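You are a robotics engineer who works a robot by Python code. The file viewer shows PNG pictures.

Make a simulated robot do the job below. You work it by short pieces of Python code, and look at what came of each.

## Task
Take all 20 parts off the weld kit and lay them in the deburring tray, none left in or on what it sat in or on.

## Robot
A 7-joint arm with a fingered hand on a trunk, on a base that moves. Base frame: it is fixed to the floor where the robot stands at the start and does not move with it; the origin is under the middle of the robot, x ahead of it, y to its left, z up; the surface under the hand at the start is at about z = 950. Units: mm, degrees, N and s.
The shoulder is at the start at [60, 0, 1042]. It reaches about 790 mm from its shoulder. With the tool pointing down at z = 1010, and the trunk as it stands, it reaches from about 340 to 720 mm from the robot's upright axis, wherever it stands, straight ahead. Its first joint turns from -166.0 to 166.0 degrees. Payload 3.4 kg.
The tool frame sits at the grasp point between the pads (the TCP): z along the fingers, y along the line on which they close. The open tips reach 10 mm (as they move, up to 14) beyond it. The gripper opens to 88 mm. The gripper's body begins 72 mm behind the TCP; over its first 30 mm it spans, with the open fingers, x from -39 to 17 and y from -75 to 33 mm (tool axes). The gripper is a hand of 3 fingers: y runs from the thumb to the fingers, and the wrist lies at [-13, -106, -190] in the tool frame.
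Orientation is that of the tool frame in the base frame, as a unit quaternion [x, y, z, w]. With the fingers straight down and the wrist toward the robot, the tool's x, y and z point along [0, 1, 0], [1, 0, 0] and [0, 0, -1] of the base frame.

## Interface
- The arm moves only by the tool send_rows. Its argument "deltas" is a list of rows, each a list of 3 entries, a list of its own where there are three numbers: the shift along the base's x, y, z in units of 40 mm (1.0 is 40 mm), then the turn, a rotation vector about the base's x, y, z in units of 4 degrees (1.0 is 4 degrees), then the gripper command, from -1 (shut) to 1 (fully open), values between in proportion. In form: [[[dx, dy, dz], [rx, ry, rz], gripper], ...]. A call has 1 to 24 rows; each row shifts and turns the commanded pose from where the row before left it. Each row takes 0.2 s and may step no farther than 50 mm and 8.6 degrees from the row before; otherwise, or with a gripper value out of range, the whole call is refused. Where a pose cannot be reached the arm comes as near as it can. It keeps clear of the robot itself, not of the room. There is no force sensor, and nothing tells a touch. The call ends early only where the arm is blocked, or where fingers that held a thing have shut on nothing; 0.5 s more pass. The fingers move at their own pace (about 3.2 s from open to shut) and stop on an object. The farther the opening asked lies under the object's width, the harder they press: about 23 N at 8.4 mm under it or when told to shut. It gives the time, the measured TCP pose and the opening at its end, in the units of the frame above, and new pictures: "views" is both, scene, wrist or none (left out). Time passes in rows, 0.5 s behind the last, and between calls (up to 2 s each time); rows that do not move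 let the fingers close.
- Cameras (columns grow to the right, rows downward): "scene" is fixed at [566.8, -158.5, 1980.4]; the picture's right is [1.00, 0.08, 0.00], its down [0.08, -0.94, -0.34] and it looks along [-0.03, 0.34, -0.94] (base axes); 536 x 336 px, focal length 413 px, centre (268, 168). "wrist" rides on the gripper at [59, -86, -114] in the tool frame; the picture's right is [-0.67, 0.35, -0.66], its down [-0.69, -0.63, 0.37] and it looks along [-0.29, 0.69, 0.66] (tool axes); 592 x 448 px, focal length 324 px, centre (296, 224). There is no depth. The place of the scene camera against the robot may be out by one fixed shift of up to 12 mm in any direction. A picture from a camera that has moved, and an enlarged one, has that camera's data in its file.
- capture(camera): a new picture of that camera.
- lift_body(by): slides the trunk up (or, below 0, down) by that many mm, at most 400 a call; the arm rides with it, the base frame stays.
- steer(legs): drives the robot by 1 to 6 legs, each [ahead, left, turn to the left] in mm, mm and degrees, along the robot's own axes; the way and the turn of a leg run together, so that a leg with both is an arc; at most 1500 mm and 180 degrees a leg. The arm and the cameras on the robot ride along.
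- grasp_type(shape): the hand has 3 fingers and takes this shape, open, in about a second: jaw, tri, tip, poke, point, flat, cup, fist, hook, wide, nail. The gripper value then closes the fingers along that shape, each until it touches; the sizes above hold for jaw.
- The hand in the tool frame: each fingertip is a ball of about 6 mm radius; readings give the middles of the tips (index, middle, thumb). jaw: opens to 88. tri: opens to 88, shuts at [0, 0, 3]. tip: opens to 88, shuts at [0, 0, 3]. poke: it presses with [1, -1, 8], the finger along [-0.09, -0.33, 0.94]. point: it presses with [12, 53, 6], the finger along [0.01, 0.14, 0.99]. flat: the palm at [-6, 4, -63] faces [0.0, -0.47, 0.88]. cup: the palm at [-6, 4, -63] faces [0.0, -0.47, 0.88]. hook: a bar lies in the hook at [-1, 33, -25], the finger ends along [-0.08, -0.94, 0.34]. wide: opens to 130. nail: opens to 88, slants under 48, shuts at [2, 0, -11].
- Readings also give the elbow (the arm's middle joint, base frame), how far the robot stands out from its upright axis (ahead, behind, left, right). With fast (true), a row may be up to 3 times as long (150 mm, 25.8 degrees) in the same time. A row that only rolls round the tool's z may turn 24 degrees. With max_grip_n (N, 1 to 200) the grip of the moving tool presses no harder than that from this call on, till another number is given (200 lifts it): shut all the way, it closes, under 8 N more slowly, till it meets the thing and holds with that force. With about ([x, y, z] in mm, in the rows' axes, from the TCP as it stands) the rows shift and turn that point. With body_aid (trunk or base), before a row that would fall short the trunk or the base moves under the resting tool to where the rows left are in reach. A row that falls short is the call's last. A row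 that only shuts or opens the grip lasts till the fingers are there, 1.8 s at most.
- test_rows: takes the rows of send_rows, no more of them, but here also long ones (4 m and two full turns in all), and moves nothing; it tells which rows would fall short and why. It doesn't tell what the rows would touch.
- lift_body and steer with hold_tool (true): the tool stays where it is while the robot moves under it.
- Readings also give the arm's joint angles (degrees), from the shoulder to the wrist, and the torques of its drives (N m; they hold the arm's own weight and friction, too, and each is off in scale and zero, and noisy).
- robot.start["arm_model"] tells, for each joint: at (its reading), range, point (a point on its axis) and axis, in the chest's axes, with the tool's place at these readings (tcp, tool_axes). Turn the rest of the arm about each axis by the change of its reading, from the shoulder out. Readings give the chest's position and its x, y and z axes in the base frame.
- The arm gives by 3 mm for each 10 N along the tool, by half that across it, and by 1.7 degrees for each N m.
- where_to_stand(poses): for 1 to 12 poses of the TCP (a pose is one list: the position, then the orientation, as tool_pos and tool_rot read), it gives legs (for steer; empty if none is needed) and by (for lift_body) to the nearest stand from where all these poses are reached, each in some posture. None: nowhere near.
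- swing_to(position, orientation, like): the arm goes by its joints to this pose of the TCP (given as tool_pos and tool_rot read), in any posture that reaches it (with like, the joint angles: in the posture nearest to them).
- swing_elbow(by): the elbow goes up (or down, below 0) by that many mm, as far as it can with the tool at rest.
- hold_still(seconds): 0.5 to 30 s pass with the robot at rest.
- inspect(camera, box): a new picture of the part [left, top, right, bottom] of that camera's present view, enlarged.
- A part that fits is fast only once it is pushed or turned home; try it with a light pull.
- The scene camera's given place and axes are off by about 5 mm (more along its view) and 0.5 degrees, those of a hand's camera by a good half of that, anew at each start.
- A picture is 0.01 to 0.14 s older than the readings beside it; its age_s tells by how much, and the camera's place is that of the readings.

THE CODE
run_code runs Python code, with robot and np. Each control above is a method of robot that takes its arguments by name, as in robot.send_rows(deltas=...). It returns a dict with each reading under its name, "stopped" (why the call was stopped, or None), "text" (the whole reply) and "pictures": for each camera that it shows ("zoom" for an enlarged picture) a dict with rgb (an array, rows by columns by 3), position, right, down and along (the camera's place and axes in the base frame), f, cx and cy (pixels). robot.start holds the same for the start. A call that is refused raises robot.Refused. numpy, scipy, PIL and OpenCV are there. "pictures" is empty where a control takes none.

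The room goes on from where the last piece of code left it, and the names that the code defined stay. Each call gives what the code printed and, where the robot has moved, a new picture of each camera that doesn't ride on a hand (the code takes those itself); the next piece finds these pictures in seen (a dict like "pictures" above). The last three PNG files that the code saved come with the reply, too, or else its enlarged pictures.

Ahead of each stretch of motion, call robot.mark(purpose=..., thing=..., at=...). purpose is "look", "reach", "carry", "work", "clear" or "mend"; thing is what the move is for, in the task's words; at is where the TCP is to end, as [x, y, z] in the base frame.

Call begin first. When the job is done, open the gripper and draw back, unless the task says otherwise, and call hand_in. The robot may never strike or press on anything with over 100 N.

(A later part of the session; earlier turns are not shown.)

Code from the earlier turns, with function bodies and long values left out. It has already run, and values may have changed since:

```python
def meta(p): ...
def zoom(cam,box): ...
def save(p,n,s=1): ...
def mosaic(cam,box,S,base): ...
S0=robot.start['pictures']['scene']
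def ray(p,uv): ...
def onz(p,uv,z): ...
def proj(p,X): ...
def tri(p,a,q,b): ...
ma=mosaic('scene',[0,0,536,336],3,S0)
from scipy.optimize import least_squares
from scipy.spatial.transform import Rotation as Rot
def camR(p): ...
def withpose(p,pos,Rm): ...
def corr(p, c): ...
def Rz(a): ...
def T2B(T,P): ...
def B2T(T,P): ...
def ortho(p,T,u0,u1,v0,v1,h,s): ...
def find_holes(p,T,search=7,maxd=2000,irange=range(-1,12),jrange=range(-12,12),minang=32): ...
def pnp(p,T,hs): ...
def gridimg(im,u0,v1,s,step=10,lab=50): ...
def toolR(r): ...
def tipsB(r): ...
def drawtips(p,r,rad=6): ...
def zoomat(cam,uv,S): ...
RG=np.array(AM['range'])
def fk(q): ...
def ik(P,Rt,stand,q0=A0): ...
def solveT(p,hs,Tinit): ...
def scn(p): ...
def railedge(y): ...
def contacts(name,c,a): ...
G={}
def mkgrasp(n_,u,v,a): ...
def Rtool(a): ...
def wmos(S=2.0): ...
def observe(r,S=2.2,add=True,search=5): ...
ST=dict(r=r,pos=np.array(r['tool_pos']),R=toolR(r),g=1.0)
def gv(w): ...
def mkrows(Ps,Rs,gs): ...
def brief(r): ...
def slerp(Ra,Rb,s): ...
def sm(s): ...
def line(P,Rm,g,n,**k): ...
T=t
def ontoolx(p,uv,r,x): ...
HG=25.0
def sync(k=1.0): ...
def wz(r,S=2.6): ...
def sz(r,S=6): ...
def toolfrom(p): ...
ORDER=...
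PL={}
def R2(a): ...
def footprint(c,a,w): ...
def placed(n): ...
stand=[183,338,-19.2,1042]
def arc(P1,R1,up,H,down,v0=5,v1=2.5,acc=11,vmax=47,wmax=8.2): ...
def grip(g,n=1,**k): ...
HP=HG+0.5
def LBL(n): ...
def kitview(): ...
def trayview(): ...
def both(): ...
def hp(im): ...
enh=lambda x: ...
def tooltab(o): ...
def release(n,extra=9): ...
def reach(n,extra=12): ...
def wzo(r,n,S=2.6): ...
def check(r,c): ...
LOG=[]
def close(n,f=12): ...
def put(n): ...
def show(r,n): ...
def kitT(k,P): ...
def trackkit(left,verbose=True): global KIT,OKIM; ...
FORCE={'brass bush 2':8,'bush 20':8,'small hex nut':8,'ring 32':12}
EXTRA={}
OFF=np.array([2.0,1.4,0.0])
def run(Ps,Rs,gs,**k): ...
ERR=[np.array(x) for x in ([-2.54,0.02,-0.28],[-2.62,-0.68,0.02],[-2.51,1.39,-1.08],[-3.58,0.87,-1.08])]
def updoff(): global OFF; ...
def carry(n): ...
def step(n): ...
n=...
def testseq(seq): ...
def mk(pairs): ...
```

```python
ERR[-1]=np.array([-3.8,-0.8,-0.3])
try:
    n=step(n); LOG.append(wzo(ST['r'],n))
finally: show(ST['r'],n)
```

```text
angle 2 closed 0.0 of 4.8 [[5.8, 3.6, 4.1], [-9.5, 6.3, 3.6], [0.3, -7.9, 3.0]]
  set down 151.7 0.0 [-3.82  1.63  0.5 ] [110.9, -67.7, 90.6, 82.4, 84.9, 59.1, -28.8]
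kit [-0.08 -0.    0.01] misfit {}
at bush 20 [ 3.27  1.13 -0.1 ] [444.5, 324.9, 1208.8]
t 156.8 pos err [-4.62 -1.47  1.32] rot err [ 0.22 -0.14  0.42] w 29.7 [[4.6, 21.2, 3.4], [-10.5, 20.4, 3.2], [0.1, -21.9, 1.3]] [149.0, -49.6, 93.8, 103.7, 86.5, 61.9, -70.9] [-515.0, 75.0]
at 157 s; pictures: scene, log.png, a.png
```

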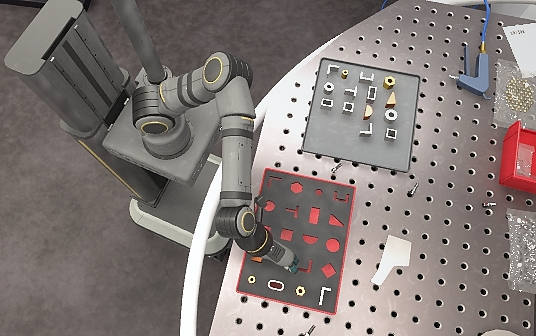

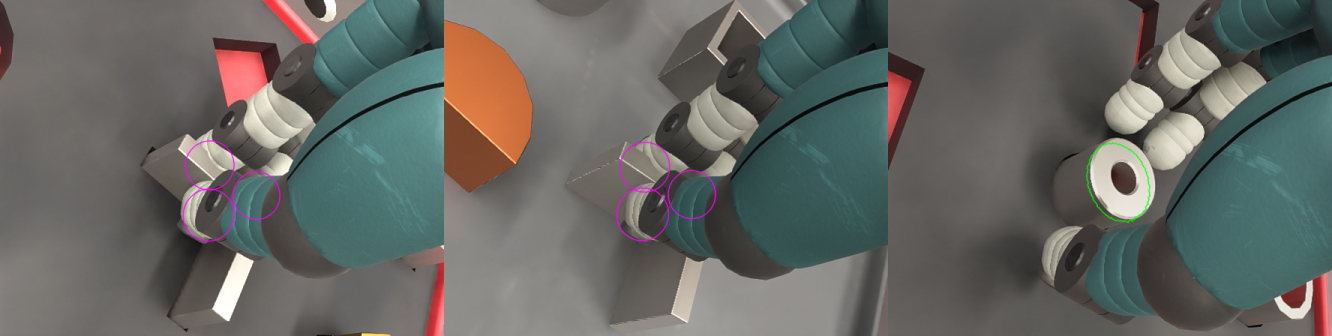

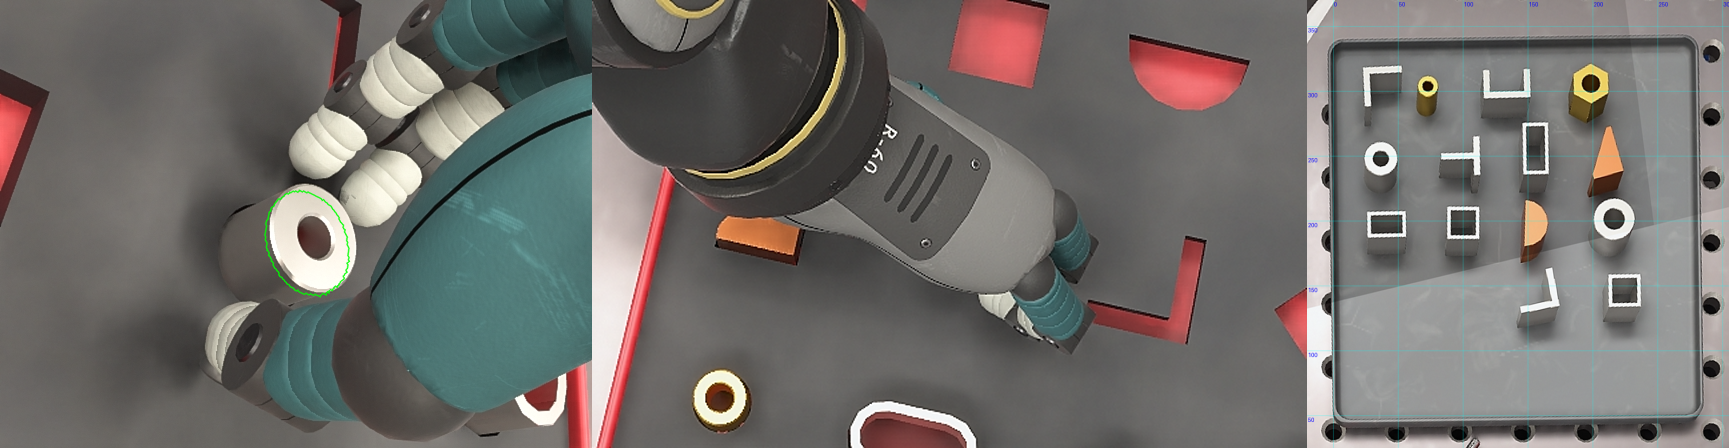

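```python
def updoff():
    global OFF
    OFF=-np.average(ERR[-4:],0,weights=[2,1,2,1])@Rz(T[3])*[1,1,0.5]+[0.5,1.0,-0.1]
try:
    n=step(n); check(ST['r'],G[n]['c'])
finally: show(ST['r'],n)
```

```text
bush 20 closed 11.9 of 17.4 [[5.9, 11.7, 3.9], [-9.0, 12.0, 3.8], [0.0, -13.3, 1.5]]
  set down 162.6 13.4 [-3.32  1.55  0.12] [93.9, -65.7, 83.5, 104.4, 86.2, 58.6, -36.3]
kit [-0.08 -0.    0.01] misfit {}
at gusset 2 [ 4.13  2.01 -0.11] [417.0, 318.5, 1236.4]
t 167.8 pos err [-2.54 -2.14  0.33] rot err [ 0.44 -0.26  0.34] w 27.5 [[6.4, 19.0, 4.4], [-9.1, 20.0, 2.7], [0.4, -21.9, 2.3]] [148.9, -41.5, 92.6, 111.4, 82.8, 62.6, -82.0] [-515.0, 75.0]
few holes 0
at 168 s; pictures: scene, log.png, a.png
```

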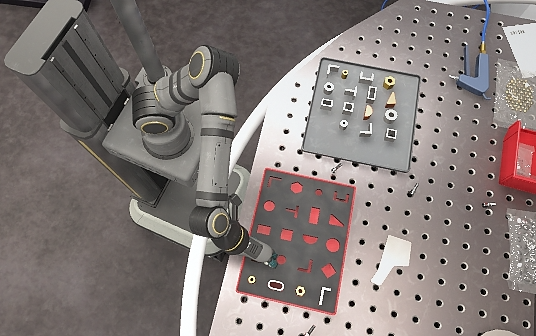

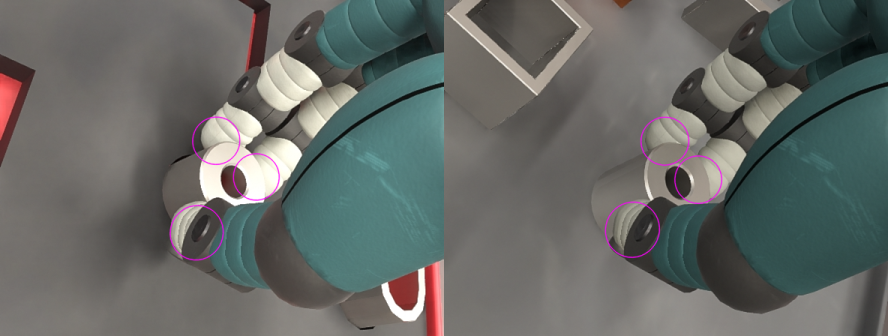

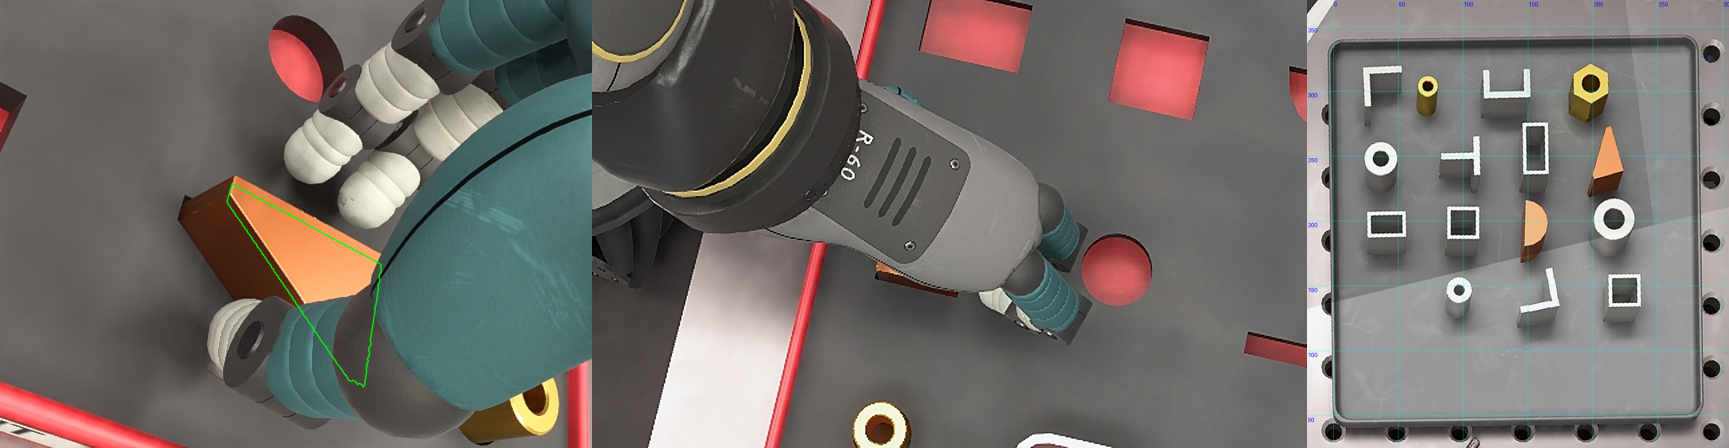

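```python
try:
    close(n,10); r=put(n); ERR.append(np.array(r['tool_pos'])-ST['pos']); trackkit(ORDER[16:]); print(r['text'])
finally: show(ST['r'],n)
qn=np.array(r['joint angles']); m='angle 3'
qa,e=ik(ST['pos']+[0,0,80],ST['R'],stand,qn)
def ikn(P,Rt,q0,wt=0.02):
    Rb=Rz(stand[2]); Pc=Rb.T@(np.array(P)-np.array([stand[0],stand[1],stand[3]])); Rc=Rb.T@Rt
    def res(q):
        p,Rm,_=fk(q); return np.r_[p-Pc,np.degrees(Rot.from_matrix(Rm@Rc.T).as_rotvec())*5,wt*(q-q0)]
    f=least_squares(res,q0,bounds=(RG[:,0],RG[:,1]),max_nfev=100); return f.x,np.linalg.norm(f.fun[:6])
qa,e=ikn(ST['pos']+[0,0,80],ST['R'],qn); print(qa,e)
for like in ([28,51,-7,47,35,57,-55],[45,52,30,50,10,45,-50],[55,60,55,50,-10,40,-45]):
    qb,e=ikn(T2B(T,[*G[m]['c'],HG+80]),Rtool(G[m]['a']),np.array(like,float)); print(qb,e)
    print(np.array([Rz(stand[2])@fk(qa+(qb-qa)*s)[0]+[stand[0],stand[1],stand[3]] for s in np.linspace(0,1,8)]).round().T)
for m in ORDER[16:]:
    Ps,Rs=arc(T2B(T,np.array([*G[m]['c'],HG])+OFF),Rtool(G[m]['a']),20,52,26,v0=3,v1=2,acc=10)
    print(m,robot.test_rows(deltas=mkrows(Ps,Rs,[-1]*len(Ps)))['text'].split('\n')[0][:200])
```

```text
gusset 2 closed 9.8 of 15.3 [[4.7, 7.1, 2.1], [-9.5, 11.0, 3.0], [0.1, -14.3, 1.4]]
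  set down 173.7 9.8 [-3.7  -0.29  0.63] [81.5, -65.0, 77.2, 118.2, 84.9, 58.8, -39.6]
kit [-0.08 -0.    0.01] misfit {}
t: 174.9
tool_pos: [675.7, 356.6, 976.6]
tool_rot: [0.757, 0.654, 0.001, -0.003]
width: 22.6
shape: jaw
fingertips: [[5.4, 18.2, 4.0], [-8.9, 18.3, 3.2], [0.3, -18.1, 3.9]]
joint angles: [81.6, -64.9, 77.1, 118.1, 84.8, 58.8, -39.6]
joint torques: [0.29, 7.14, -5.26, -2.5, 0.3, -0.3, 0.01]
elbow: [315.1, 542.3, 1157.0]
joints allow a turn about the tool's z of: [130.0, -150.0]
trunk travel left (down, up): [-515.0, 75.0]
robot x, y, heading: [183.0, 339.3, -18.9]
stands out: [510.0, 267.0, 310.0, 269.0]
chest position: [183.4, 338.3, 1039.8]
chest axes: [[0.9446, -0.3281, 0.0005], [0.3281, 0.9446, -0.0011], [-0.0001, 0.0012, 1.0]]
[ 83.26 -62.23  67.99 108.25  75.71  67.95 -32.94] 0.0032289076500297553
[ 29.19  56.65  -8.81  23.26  33.1   73.31 -45.  ] 0.04457739861499771
[[ 679.  678.  655.  636.  634.  647.  668.  688.]
 [ 358.  375.  325.  225.  107.    2.  -69.  -98.]
 [1056. 1199. 1312. 1368. 1357. 1287. 1179. 1056.]]
[ 36.59  57.41  23.39  23.31   3.15  71.65 -39.76] 0.05602302531278521
[[ 679.  678.  666.  656.  657.  668.  682.  688.]
 [ 358.  377.  343.  261.  154.   45.  -43.  -98.]
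 [1056. 1169. 1265. 1324. 1329. 1278. 1180. 1056.]]
[ 40.95  59.96  45.82  23.33 -18.39  72.15 -35.8 ] 0.05893612406702978
[[ 679.  677.  668.  662.  666.  678.  689.  688.]
 [ 358.  380.  354.  284.  184.   72.  -27.  -98.]
 [1056. 1148. 1234. 1294. 1311. 1274. 1185. 1056.]]
angle 3 every row is in reach
small hex nut every row is in reach
oval tube every row is in reach
brass bush 2 every row is in reach
at 175 s; pictures: scene, log.png, a.png
```

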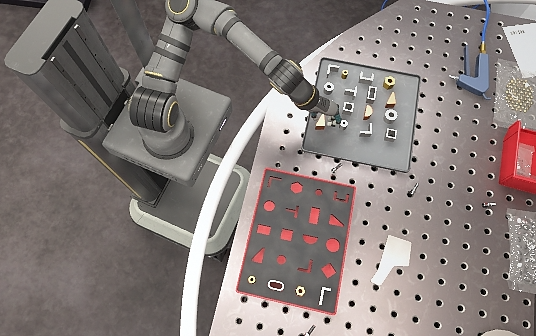

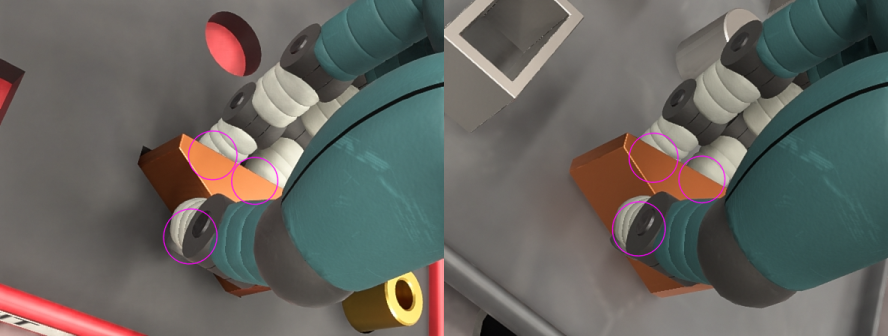

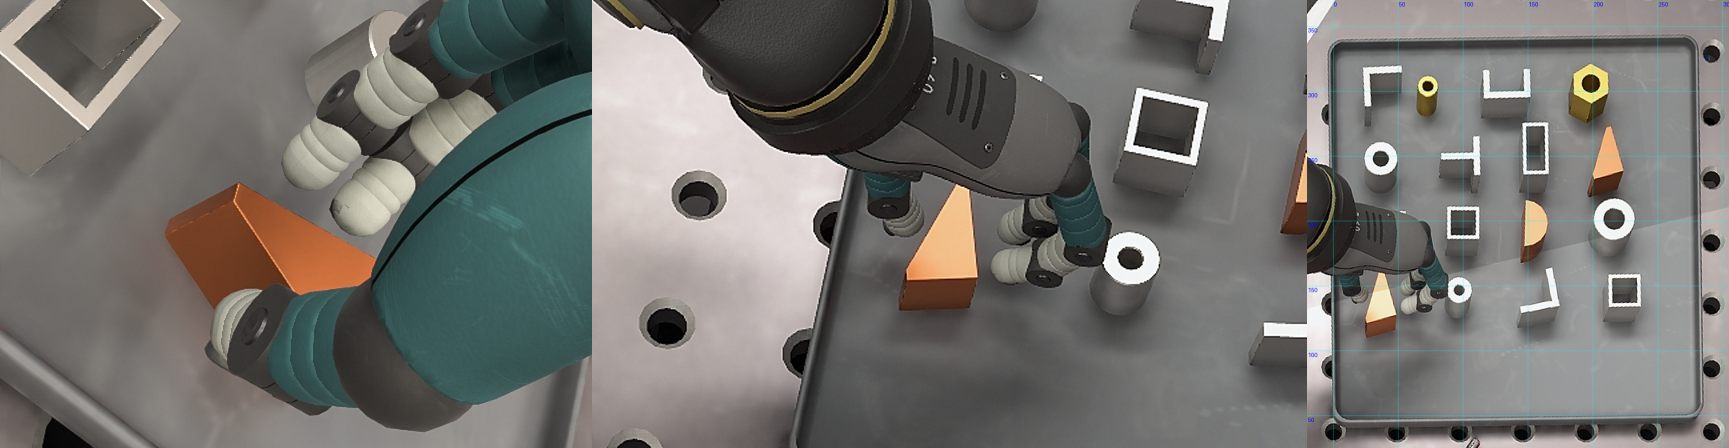

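```python
def ik1(P,Rt,q0,j1):
    Rb=Rz(stand[2]); Pc=Rb.T@(np.array(P)-np.array([stand[0],stand[1],stand[3]])); Rc=Rb.T@Rt
    def res(q):
        p,Rm,_=fk(q); return np.r_[p-Pc,np.degrees(Rot.from_matrix(Rm@Rc.T).as_rotvec())*5,3*(q[0]-j1)]
    f=least_squares(res,q0,bounds=(RG[:,0],RG[:,1]),max_nfev=100); return f.x,np.linalg.norm(f.fun[:6])
for m in ORDER[16:]:
  for h in (0,45):
    for j1 in (163.5,158,150):
        q,e=ik1(T2B(T,[*G[m]['c'],HG+h]),Rtool(G[m]['a']),np.array([163.3,-66.3,92.9,79.7,101.9,81.7,-75.8]),j1)
        pts=fk(q)[2]@Rz(stand[2]).T+[stand[0],stand[1],stand[3]]
        print(m,h,q.round(),round(e,1),'elbow',pts[3].round(),'wrist',pts[5].round())
```

```text
angle 3 0 [164. -72.  90.  77. 108.  77. -74.] 53.7 elbow [ 485.  269. 1125.] wrist [ 565.  -31. 1157.]
angle 3 0 [164. -72.  90.  77. 108.  77. -74.] 53.7 elbow [ 485.  269. 1125.] wrist [ 565.  -31. 1157.]
angle 3 0 [164. -72.  90.  77. 108.  77. -74.] 53.7 elbow [ 485.  269. 1125.] wrist [ 565.  -31. 1157.]
angle 3 45 [164. -65.  90.  75. 102.  77. -72.] 58.2 elbow [ 475.  270. 1151.] wrist [ 562.  -26. 1198.]
angle 3 45 [164. -65.  90.  75. 102.  77. -72.] 58.2 elbow [ 475.  270. 1151.] wrist [ 562.  -26. 1198.]
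angle 3 45 [164. -65.  90.  75. 102.  77. -72.] 58.2 elbow [ 475.  270. 1151.] wrist [ 562.  -26. 1198.]
small hex nut 0 [164. -69.  90.  80.  97.  68. -50.] 0.5 elbow [ 481.  271. 1135.] wrist [ 548.  -33. 1166.]
small hex nut 0 [161. -68.  90.  83.  96.  66. -51.] 8.7 elbow [ 482.  282. 1138.] wrist [ 546.  -23. 1164.]
small hex nut 0 [158. -67.  90.  87.  96.  64. -52.] 20.5 elbow [ 482.  297. 1143.] wrist [ 544.   -9. 1162.]
small hex nut 45 [164. -63.  90.  77.  89.  69. -46.] 4.1 elbow [ 469.  270. 1162.] wrist [ 547.  -29. 1210.]
small hex nut 45 [162. -62.  90.  79.  89.  67. -47.] 11.0 elbow [ 469.  280. 1165.] wrist [ 545.  -20. 1208.]
small hex nut 45 [158. -60.  90.  84.  87.  64. -48.] 22.9 elbow [ 467.  295. 1172.] wrist [ 542.   -6. 1205.]
oval tube 0 [159. -84.  74.  80.  75.  74.  19.] 13.3 elbow [ 499.  294. 1079.] wrist [ 589.    9. 1172.]
oval tube 0 [156. -84.  74.  83.  74.  72.  19.] 4.9 elbow [ 500.  305. 1079.] wrist [ 586.   18. 1168.]
oval tube 0 [151. -67.  90.  86.  52.  57.  26.] 3.6 elbow [ 482.  323. 1144.] wrist [ 583.   28. 1165.]
oval tube 45 [161. -84.  66.  77.  77.  81.  18.] 7.4 elbow [ 497.  285. 1084.] wrist [ 587.   16. 1215.]
oval tube 45 [158. -83.  68.  80.  74.  78.  18.] 0.0 elbow [ 498.  298. 1089.] wrist [ 585.   24. 1211.]
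oval tube 45 [152. -60.  90.  82.  44.  60.  28.] 5.5 elbow [ 469.  319. 1171.] wrist [ 582.   30. 1209.]
brass bush 2 0 [164. -81.  75. 104. 113.  91. -71.] 0.0 elbow [ 494.  272. 1093.] wrist [ 428.  -24. 1166.]
brass bush 2 0 [159. -55.  90. 104.  92.  69. -76.] 3.0 elbow [ 455.  290. 1191.] wrist [ 428.  -21. 1166.]
brass bush 2 0 [155. -51.  90. 108.  90.  64. -76.] 15.2 elbow [ 446.  304. 1205.] wrist [ 430.   -6. 1166.]
brass bush 2 45 [164. -72.  74.  99. 104.  90. -69.] 0.0 elbow [ 483.  273. 1132.] wrist [ 428.  -24. 1211.]
brass bush 2 45 [159. -46.  90. 100.  81.  67. -70.] 2.0 elbow [ 429.  290. 1223.] wrist [ 428.  -22. 1211.]
brass bush 2 45 [154. -41.  90. 103.  77.  62. -70.] 14.1 elbow [ 414.  304. 1238.] wrist [ 428.   -7. 1211.]
at 175 s; pictures: none, as the robot has not moved
```

```python
m='angle 3'; updoff(); print(OFF)
for H in (45,52,60,80):
    Ps,Rs=arc(T2B(T,np.array([*G[m]['c'],HG])+OFF),Rtool(G[m]['a']),20,H,26,v0=3,v1=2,acc=10)
    print(H,len(Ps),robot.test_rows(deltas=mkrows(Ps,Rs,[-1]*len(Ps)))['text'])
Ps,Rs=arc(T2B(T,np.array([*G[m]['c'],HG])+OFF),Rtool(G[m]['a']),20,52,26,v0=3,v1=2,acc=10)
for k in range(8,len(Ps)): print(k,robot.test_rows(deltas=mkrows(Ps[:k],Rs[:k],[-1]*k))['text'][:120].replace('\n',' | '))
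testseq([('g',m)])
testseq([(k,x) for x in ORDER[16:] for k in 'gp'])
```

```text
[ 3.63  2.77 -0.29]
45 17 every row is in reach
fingertips at the last pose, as now bent (base frame): [[708.0, -95.0, 972.0], [706.0, -109.0, 973.0], [670.0, -94.0, 973.0]]
52 17 every row is in reach
fingertips at the last pose, as now bent (base frame): [[708.0, -95.0, 972.0], [706.0, -109.0, 973.0], [670.0, -94.0, 973.0]]
60 17 every row is in reach
fingertips at the last pose, as now bent (base frame): [[707.0, -95.0, 972.0], [705.0, -109.0, 973.0], [670.0, -94.0, 973.0]]
80 18 every row is in reach
fingertips at the last pose, as now bent (base frame): [[708.0, -95.0, 972.0], [706.0, -109.0, 972.0], [671.0, -94.0, 972.0]]
8 every row is in reach | fingertips at the last pose, as now bent (base frame): [[701.0, 128.0, 1024.0], [699.0, 114.0, 102
9 every row is in reach | fingertips at the last pose, as now bent (base frame): [[702.0, 83.0, 1024.0], [700.0, 69.0, 1025.
10 every row is in reach | fingertips at the last pose, as now bent (base frame): [[704.0, 38.0, 1024.0], [702.0, 24.0, 1025.
11 every row is in reach | fingertips at the last pose, as now bent (base frame): [[705.0, -7.0, 1024.0], [703.0, -21.0, 1025
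12 every row is in reach | fingertips at the last pose, as now bent (base frame): [[706.0, -48.0, 1021.0], [704.0, -62.0, 102
13 every row is in reach | fingertips at the last pose, as now bent (base frame): [[707.0, -79.0, 1014.0], [705.0, -92.0, 101
14 every row is in reach | fingertips at the last pose, as now bent (base frame): [[708.0, -95.0, 1000.0], [706.0, -109.0, 10
15 every row is in reach | fingertips at the last pose, as now bent (base frame): [[708.0, -95.0, 986.0], [706.0, -109.0, 986
16 every row is in reach | fingertips at the last pose, as now bent (base frame): [[708.0, -95.0, 976.0], [706.0, -109.0, 977
['angle 3'] would fall short: row 1 (row 1: joint 1 at its end (1 is at the shoulder); short by 79.0 mm and 0.0 degrees; another posture of the arm reaches the last pose; with body_a
['angle 3', 'angle 3', 'small hex nut', 'small hex nut', 'oval tube', 'oval tube', 'brass bush 2', 'brass bush 2'] would fall short: row 1, 2, 3 (row 1: joint 1 at its end (1 is at the shoulder); short by 79.0 mm and 0.0 degrees; another posture of the arm reaches the last pose; with
at 175 s; pictures: scene
```

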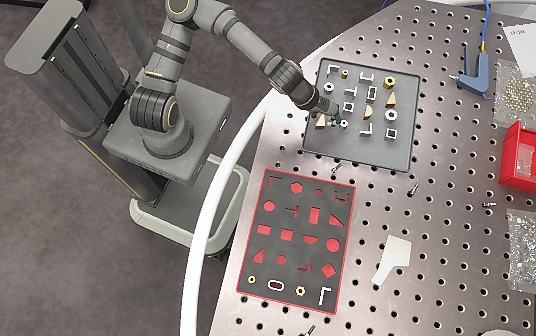

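```python
n='angle 3'; OFF=np.array([3.6,2.0,0])
P=T2B(T,np.array([*G[n]['c'],HG])+OFF); robot.mark(purpose='reach',thing=LBL(n)+' on the weld kit',at=P.tolist())
Ps,Rs=arc(P+[0,0,22],Rtool(G[n]['a']),20,38,5,v0=3,v1=3,acc=10)
try:
    r=run(Ps,Rs,[ST['g']]*3+[gv(G[n]['w']+14)]*(len(Ps)-3)); brief(r); print(r['elbow']); check(r,G[n]['c'])
finally: show(ST['r'],n)
```

```text
t 180.6 pos err [-1.26 -1.07  0.72] rot err [0.34 0.14 0.07] w 18.5 [[4.8, 14.7, 4.0], [-9.3, 14.7, 2.9], [0.3, -15.4, 2.0]] [49.3, 58.7, 49.9, 42.4, -20.7, 59.2, -34.4] [-515.0, 75.0]
[348.8, 109.7, 1159.3]
holes 16 T [613.88 219.79 951.4   -9.16] rms 0.36 tool err [-0.42 -0.5  -0.42]
   tool - aim [ 0.89 -0.71 22.29]
at 181 s; pictures: scene, a.png
```

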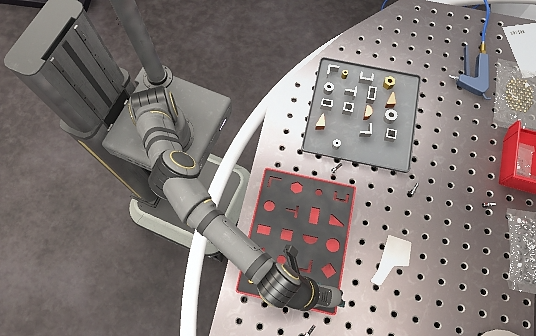

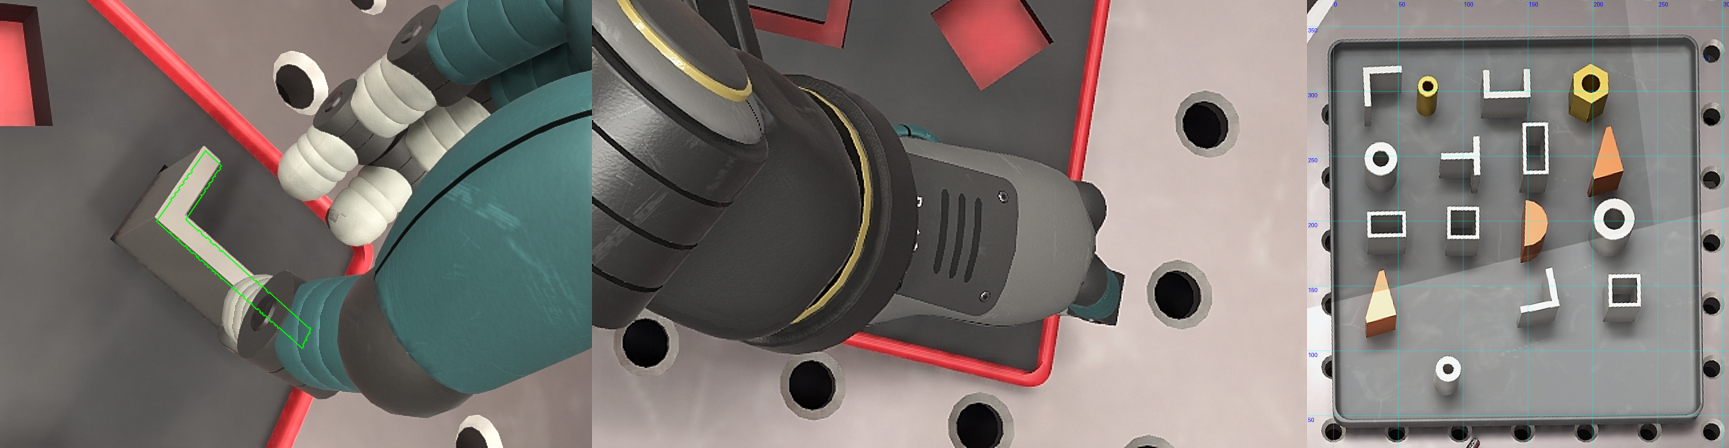

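```python
now=scn(mosaic('scene',[0,0,536,336],3,S0))
a=ortho(scn(ma),T,-130,560,-420,520,5,1.2); b=ortho(now,T,-130,560,-420,520,5,1.2)
save(np.hstack([gridimg(a,-130,520,1.2,step=100,lab=100),gridimg(b,-130,520,1.2,step=100,lab=100)]),'b.png')
```

```text
at 181 s; pictures: b.png
```

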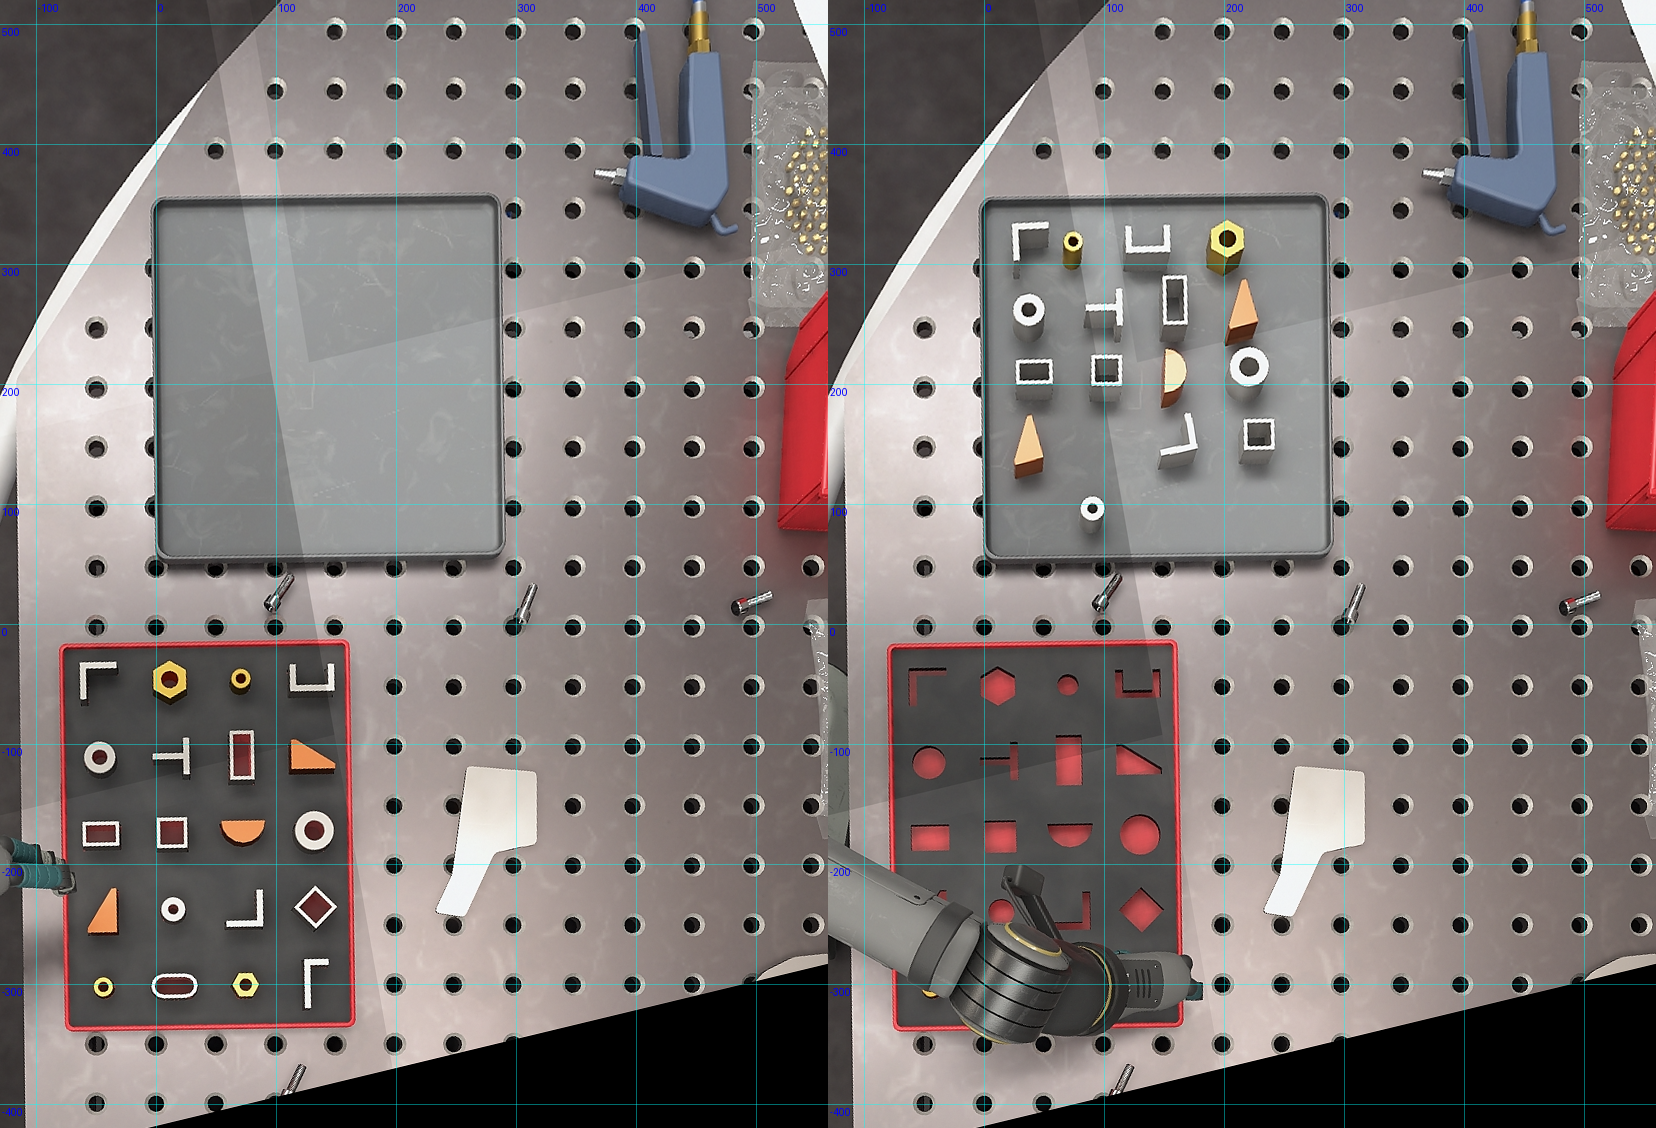

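```python
PL['oval tube']['c']=np.array([92.,146.]); PL['brass bush 2']['c']=np.array([30.,92.]); PL['small hex nut']['c']=np.array([152.,92.])
def carry(n):
    P=T2B(T,np.array([*PL[n]['c'],HP])+OFF*[0.6,0,1]); robot.mark(purpose='carry',thing=LBL(n)+' to the deburring tray',at=P.tolist())
    Ps,Rs=arc(P,Rtool(PL[n]['a']),25,70,28,v0=1.5,v1=1.5,acc=8)
    assert len(Ps)<=24,len(Ps)
    return run(Ps,Rs,[-1]*len(Ps))
def reach(n,extra=12):
    P=T2B(T,np.array([*G[n]['c'],HG])+OFF); robot.mark(purpose='reach',thing=LBL(n)+' on the weld kit',at=P.tolist())
    Ps,Rs=arc(P,Rtool(G[n]['a']),28,64,28,v0=3,v1=2,acc=10)
    assert len(Ps)<=24,len(Ps)
    return run(Ps,Rs,[ST['g']]*3+[gv(G[n]['w']+extra)]*(len(Ps)-3))
ERR+= [np.array([-2.2,-1.0,0.3])]*3
try:
    r=line(ST['pos']+Rz(T[3])@[-0.6,0.5,-22.2],ST['R'],ST['g'],3); brief(r); LOG.append(wzo(r,n))
    n=step(n); check(ST['r'],G[n]['c'])
finally: show(ST['r'],n)
```

```text
t 181.6 pos err [-2.55 -1.56  1.12] rot err [0.34 0.14 0.07] w 18.5 [[4.8, 14.7, 4.0], [-9.3, 14.7, 2.9], [0.3, -15.4, 2.0]] [51.2, 58.8, 49.6, 47.5, -20.5, 54.9, -34.6] [-515.0, 75.0]
angle 3 closed 0.1 of 4.6 [[4.7, 4.4, 4.0], [-9.3, 5.1, 3.3], [0.4, -8.9, 3.4]]
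  set down 187.4 0.1 [-1.15 -0.17 -0.38] [6.4, 44.5, 36.1, 66.1, -39.5, 41.8, 24.2]
kit [-0.08 -0.    0.01] misfit {}
at small hex nut [ 2.36  2.18 -0.22] [308.6, 152.6, 1237.3]
t 193.1 pos err [-2.53 -1.72 -0.06] rot err [ 0.05 -0.36  0.37] w 30.8 [[4.8, 22.3, 2.4], [-9.7, 22.2, 3.5], [-1.0, -21.5, 2.5]] [55.0, 36.1, 36.7, 79.9, -23.9, 33.9, 3.6] [-515.0, 75.0]
holes 12 T [614.2  218.93 951.05  -9.11] rms 0.28 tool err [-1.13  0.35 -0.07]
   tool - aim [-1.01 -0.16 -0.24]
at 193 s; pictures: scene, log.png, a.png
```

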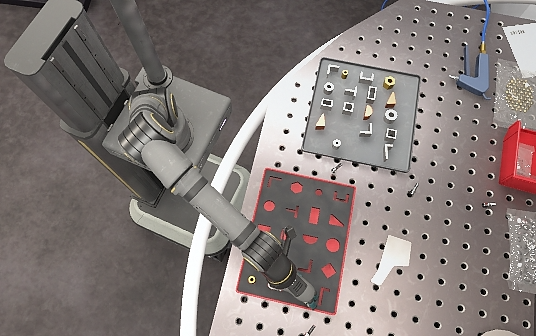

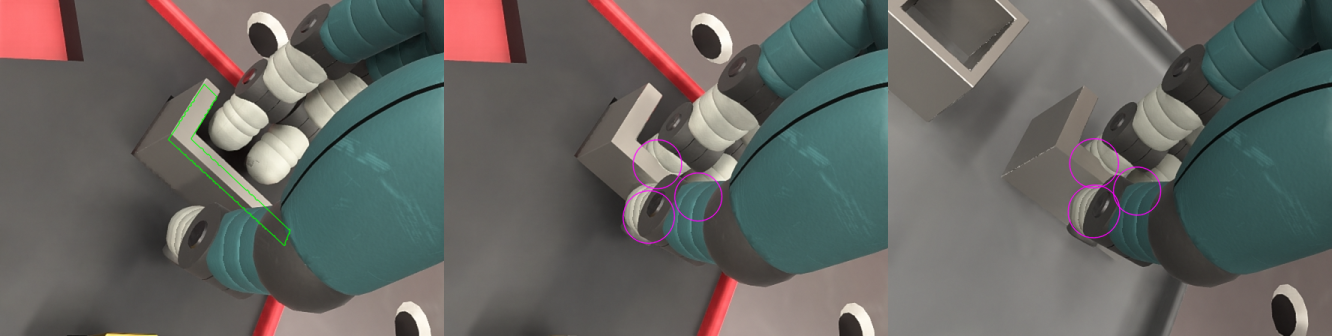

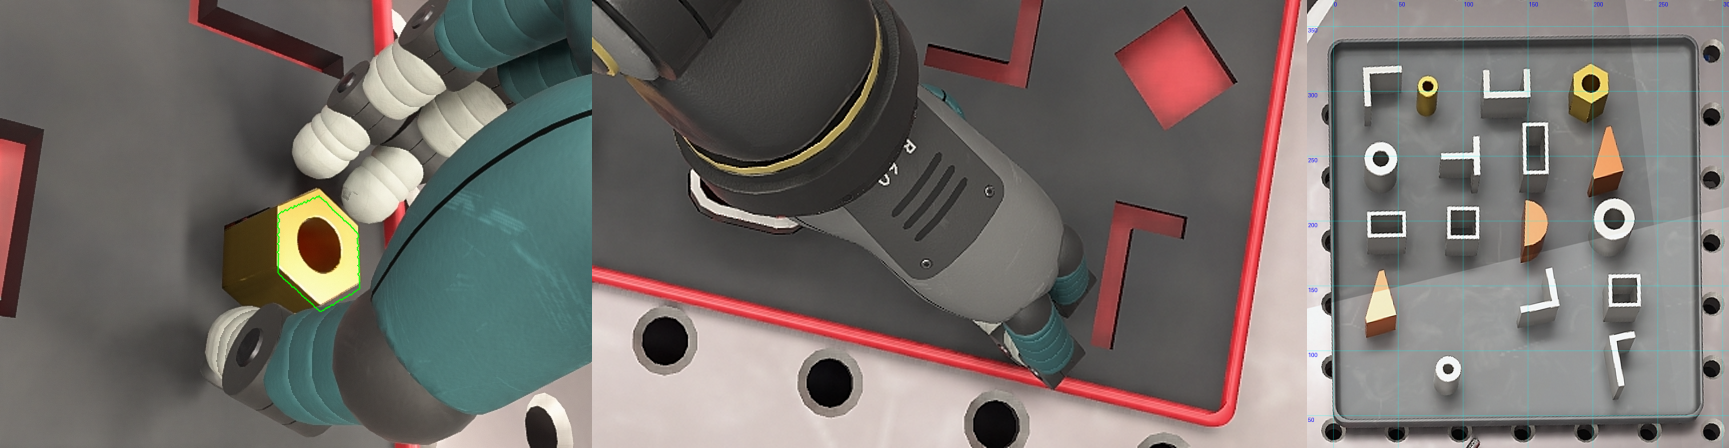

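```python
try:
    n=step(n)
finally: show(ST['r'],n)
```

```text
small hex nut closed 17.5 of 18.4 [[5.9, 11.5, 3.2], [-10.0, 12.9, 3.6], [-0.1, -15.4, 2.4]]
  set down 198.3 15.5 [-1.3  -0.48  0.04] [16.5, 29.3, 41.1, 90.9, -39.9, 33.5, 31.1]
at oval tube [ 2.3   2.32 -0.16] [342.4, 205.0, 1257.1]
t 204.0 pos err [-4.07 -1.95 -0.02] rot err [-0.15 -0.45  0.27] w 32.9 [[5.0, 22.2, 2.9], [-8.3, 21.8, 2.1], [0.9, -23.0, 3.1]] [31.9, 28.3, 14.0, 85.5, -47.5, 55.0, 82.8] [-515.0, 75.0]
at 204 s; pictures: scene, log.png, a.png
```

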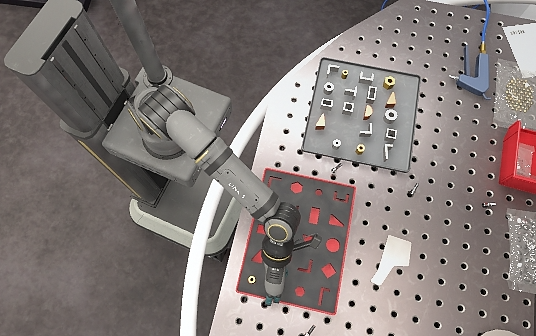

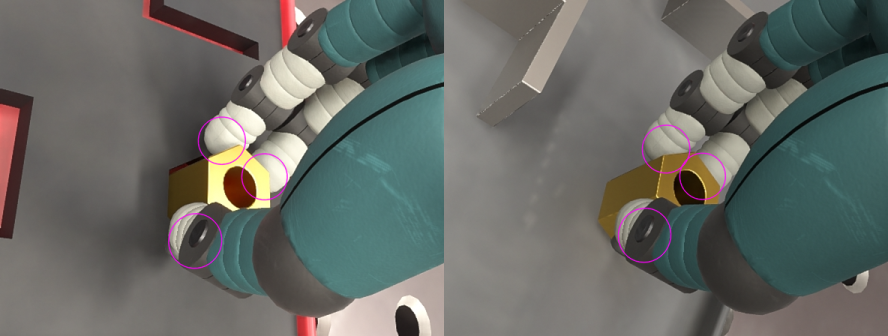

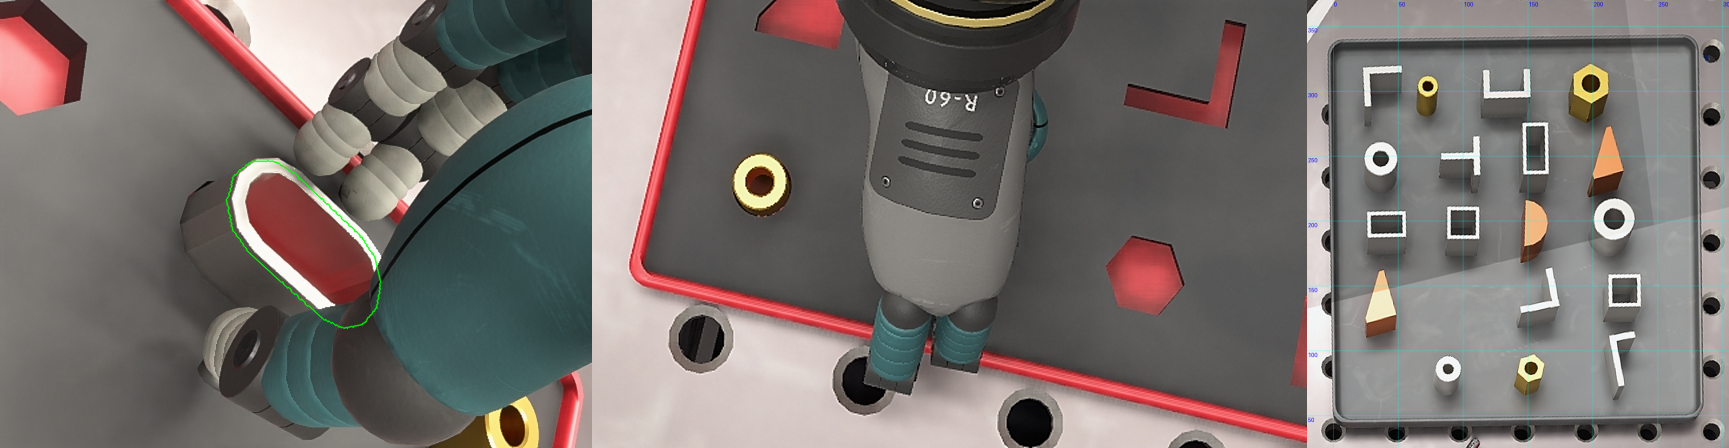

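```python
try:
    n=step(n)
finally: show(ST['r'],n)
```

```text
oval tube closed 18.2 of 19.6 [[5.3, 12.6, 3.3], [-9.1, 13.9, 3.1], [-0.1, -15.1, 2.3]]
  set down 210.4 16.8 [-3.26 -1.66 -0.52] [10.6, 16.7, 39.1, 105.5, -38.2, 29.6, 41.4]
at brass bush 2 [ 3.13  3.06 -0.06] [273.6, 220.1, 1282.3]
t 215.6 pos err [-2.67 -2.16  0.78] rot err [ 0.22 -0.4   0.24] w 27.5 [[4.8, 19.3, 2.5], [-9.0, 18.7, 2.3], [0.0, -20.1, 1.9]] [57.3, 15.9, 17.3, 103.0, 24.3, 30.7, -45.4] [-515.0, 75.0]
at 216 s; pictures: scene, log.png, a.png
```

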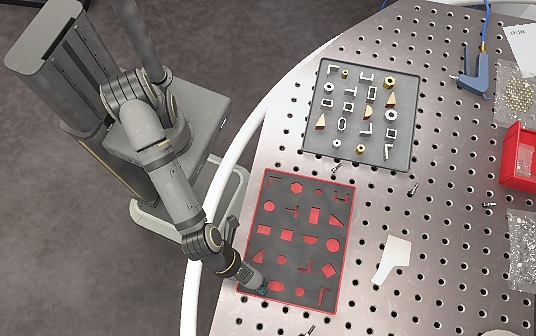

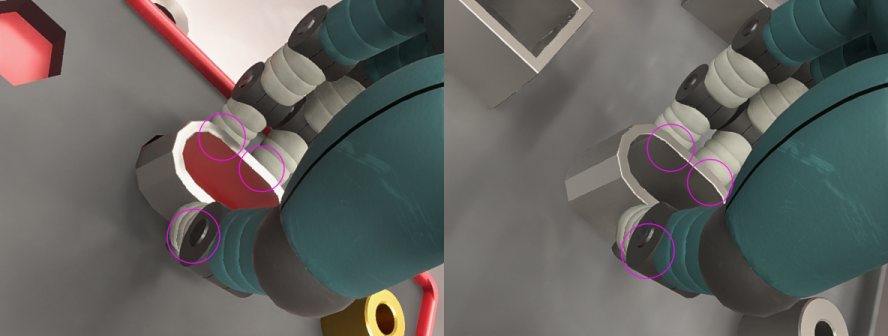

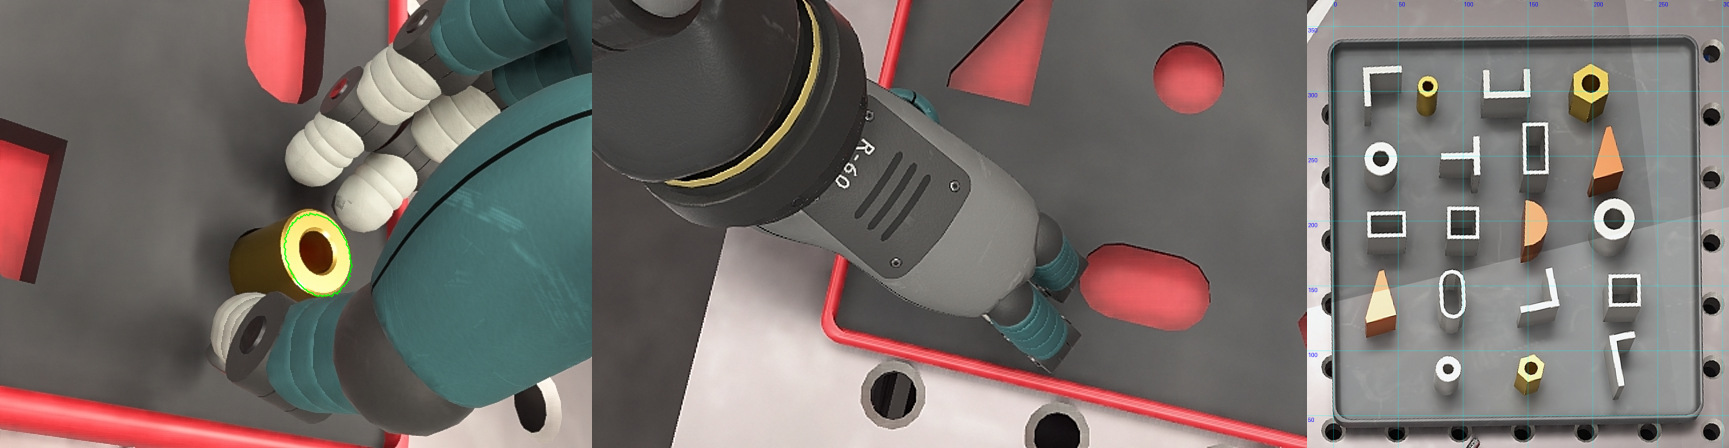

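```python
try:
    close(n,8); put(n)
    P0=ST['pos'].copy(); P1=np.array([595,310,1140.]); robot.mark(purpose='clear',thing='parts in the deburring tray',at=P1.tolist())
    s=sm(np.arange(1,13)/12); Ps=[np.r_[P0[:2]+(P1-P0)[:2]*sm((x-0.25)/0.75),P0[2]+(P1[2]-P0[2])*x] for x in s]
    r=run(Ps,[ST['R']]*12,[ST['g']]*4+[1.0]*8); brief(r)
finally:
    save(np.hstack(LOG),'log.png'); LOG.clear(); both()
```

```text
brass bush 2 closed 10.0 of 13.1 [[5.5, 7.3, 2.8], [-9.2, 11.0, 3.2], [0.1, -12.3, 1.6]]
  set down 221.3 8.9 [-3.35 -0.99  1.68] [43.7, -2.5, 59.8, 123.3, -3.1, 20.9, 8.4]
t 225.5 pos err [-2.1 -1.3 -1. ] rot err [ 0.22 -0.26  0.24] w 82.6 [[5.9, 48.5, 1.6], [-9.1, 48.1, 3.2], [-0.4, -49.9, 1.3]] [31.1, -28.5, 33.3, 112.1, 23.8, 55.9, -13.9] [-515.0, 75.0]
at 226 s; pictures: scene, log.png, b.png
```

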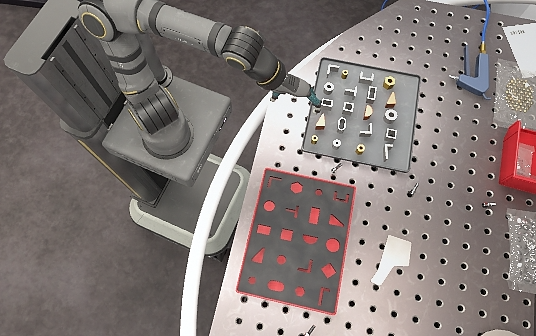

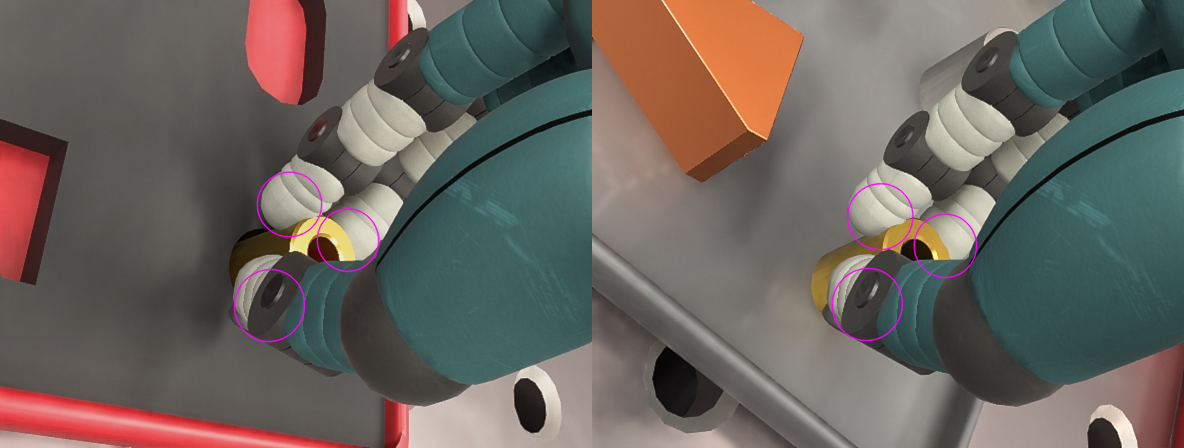

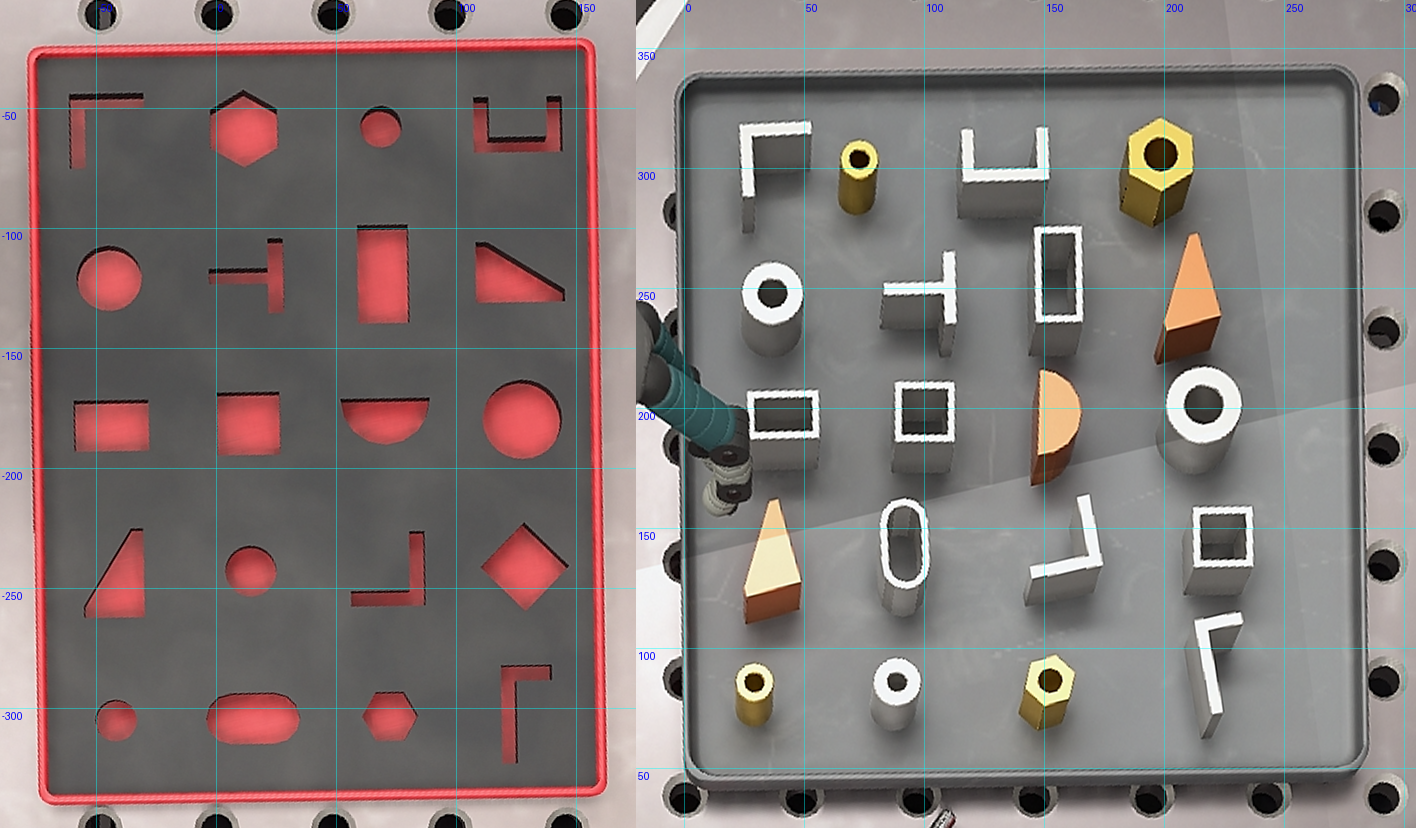

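Request:
hand_in()

```text
Handed in.
```

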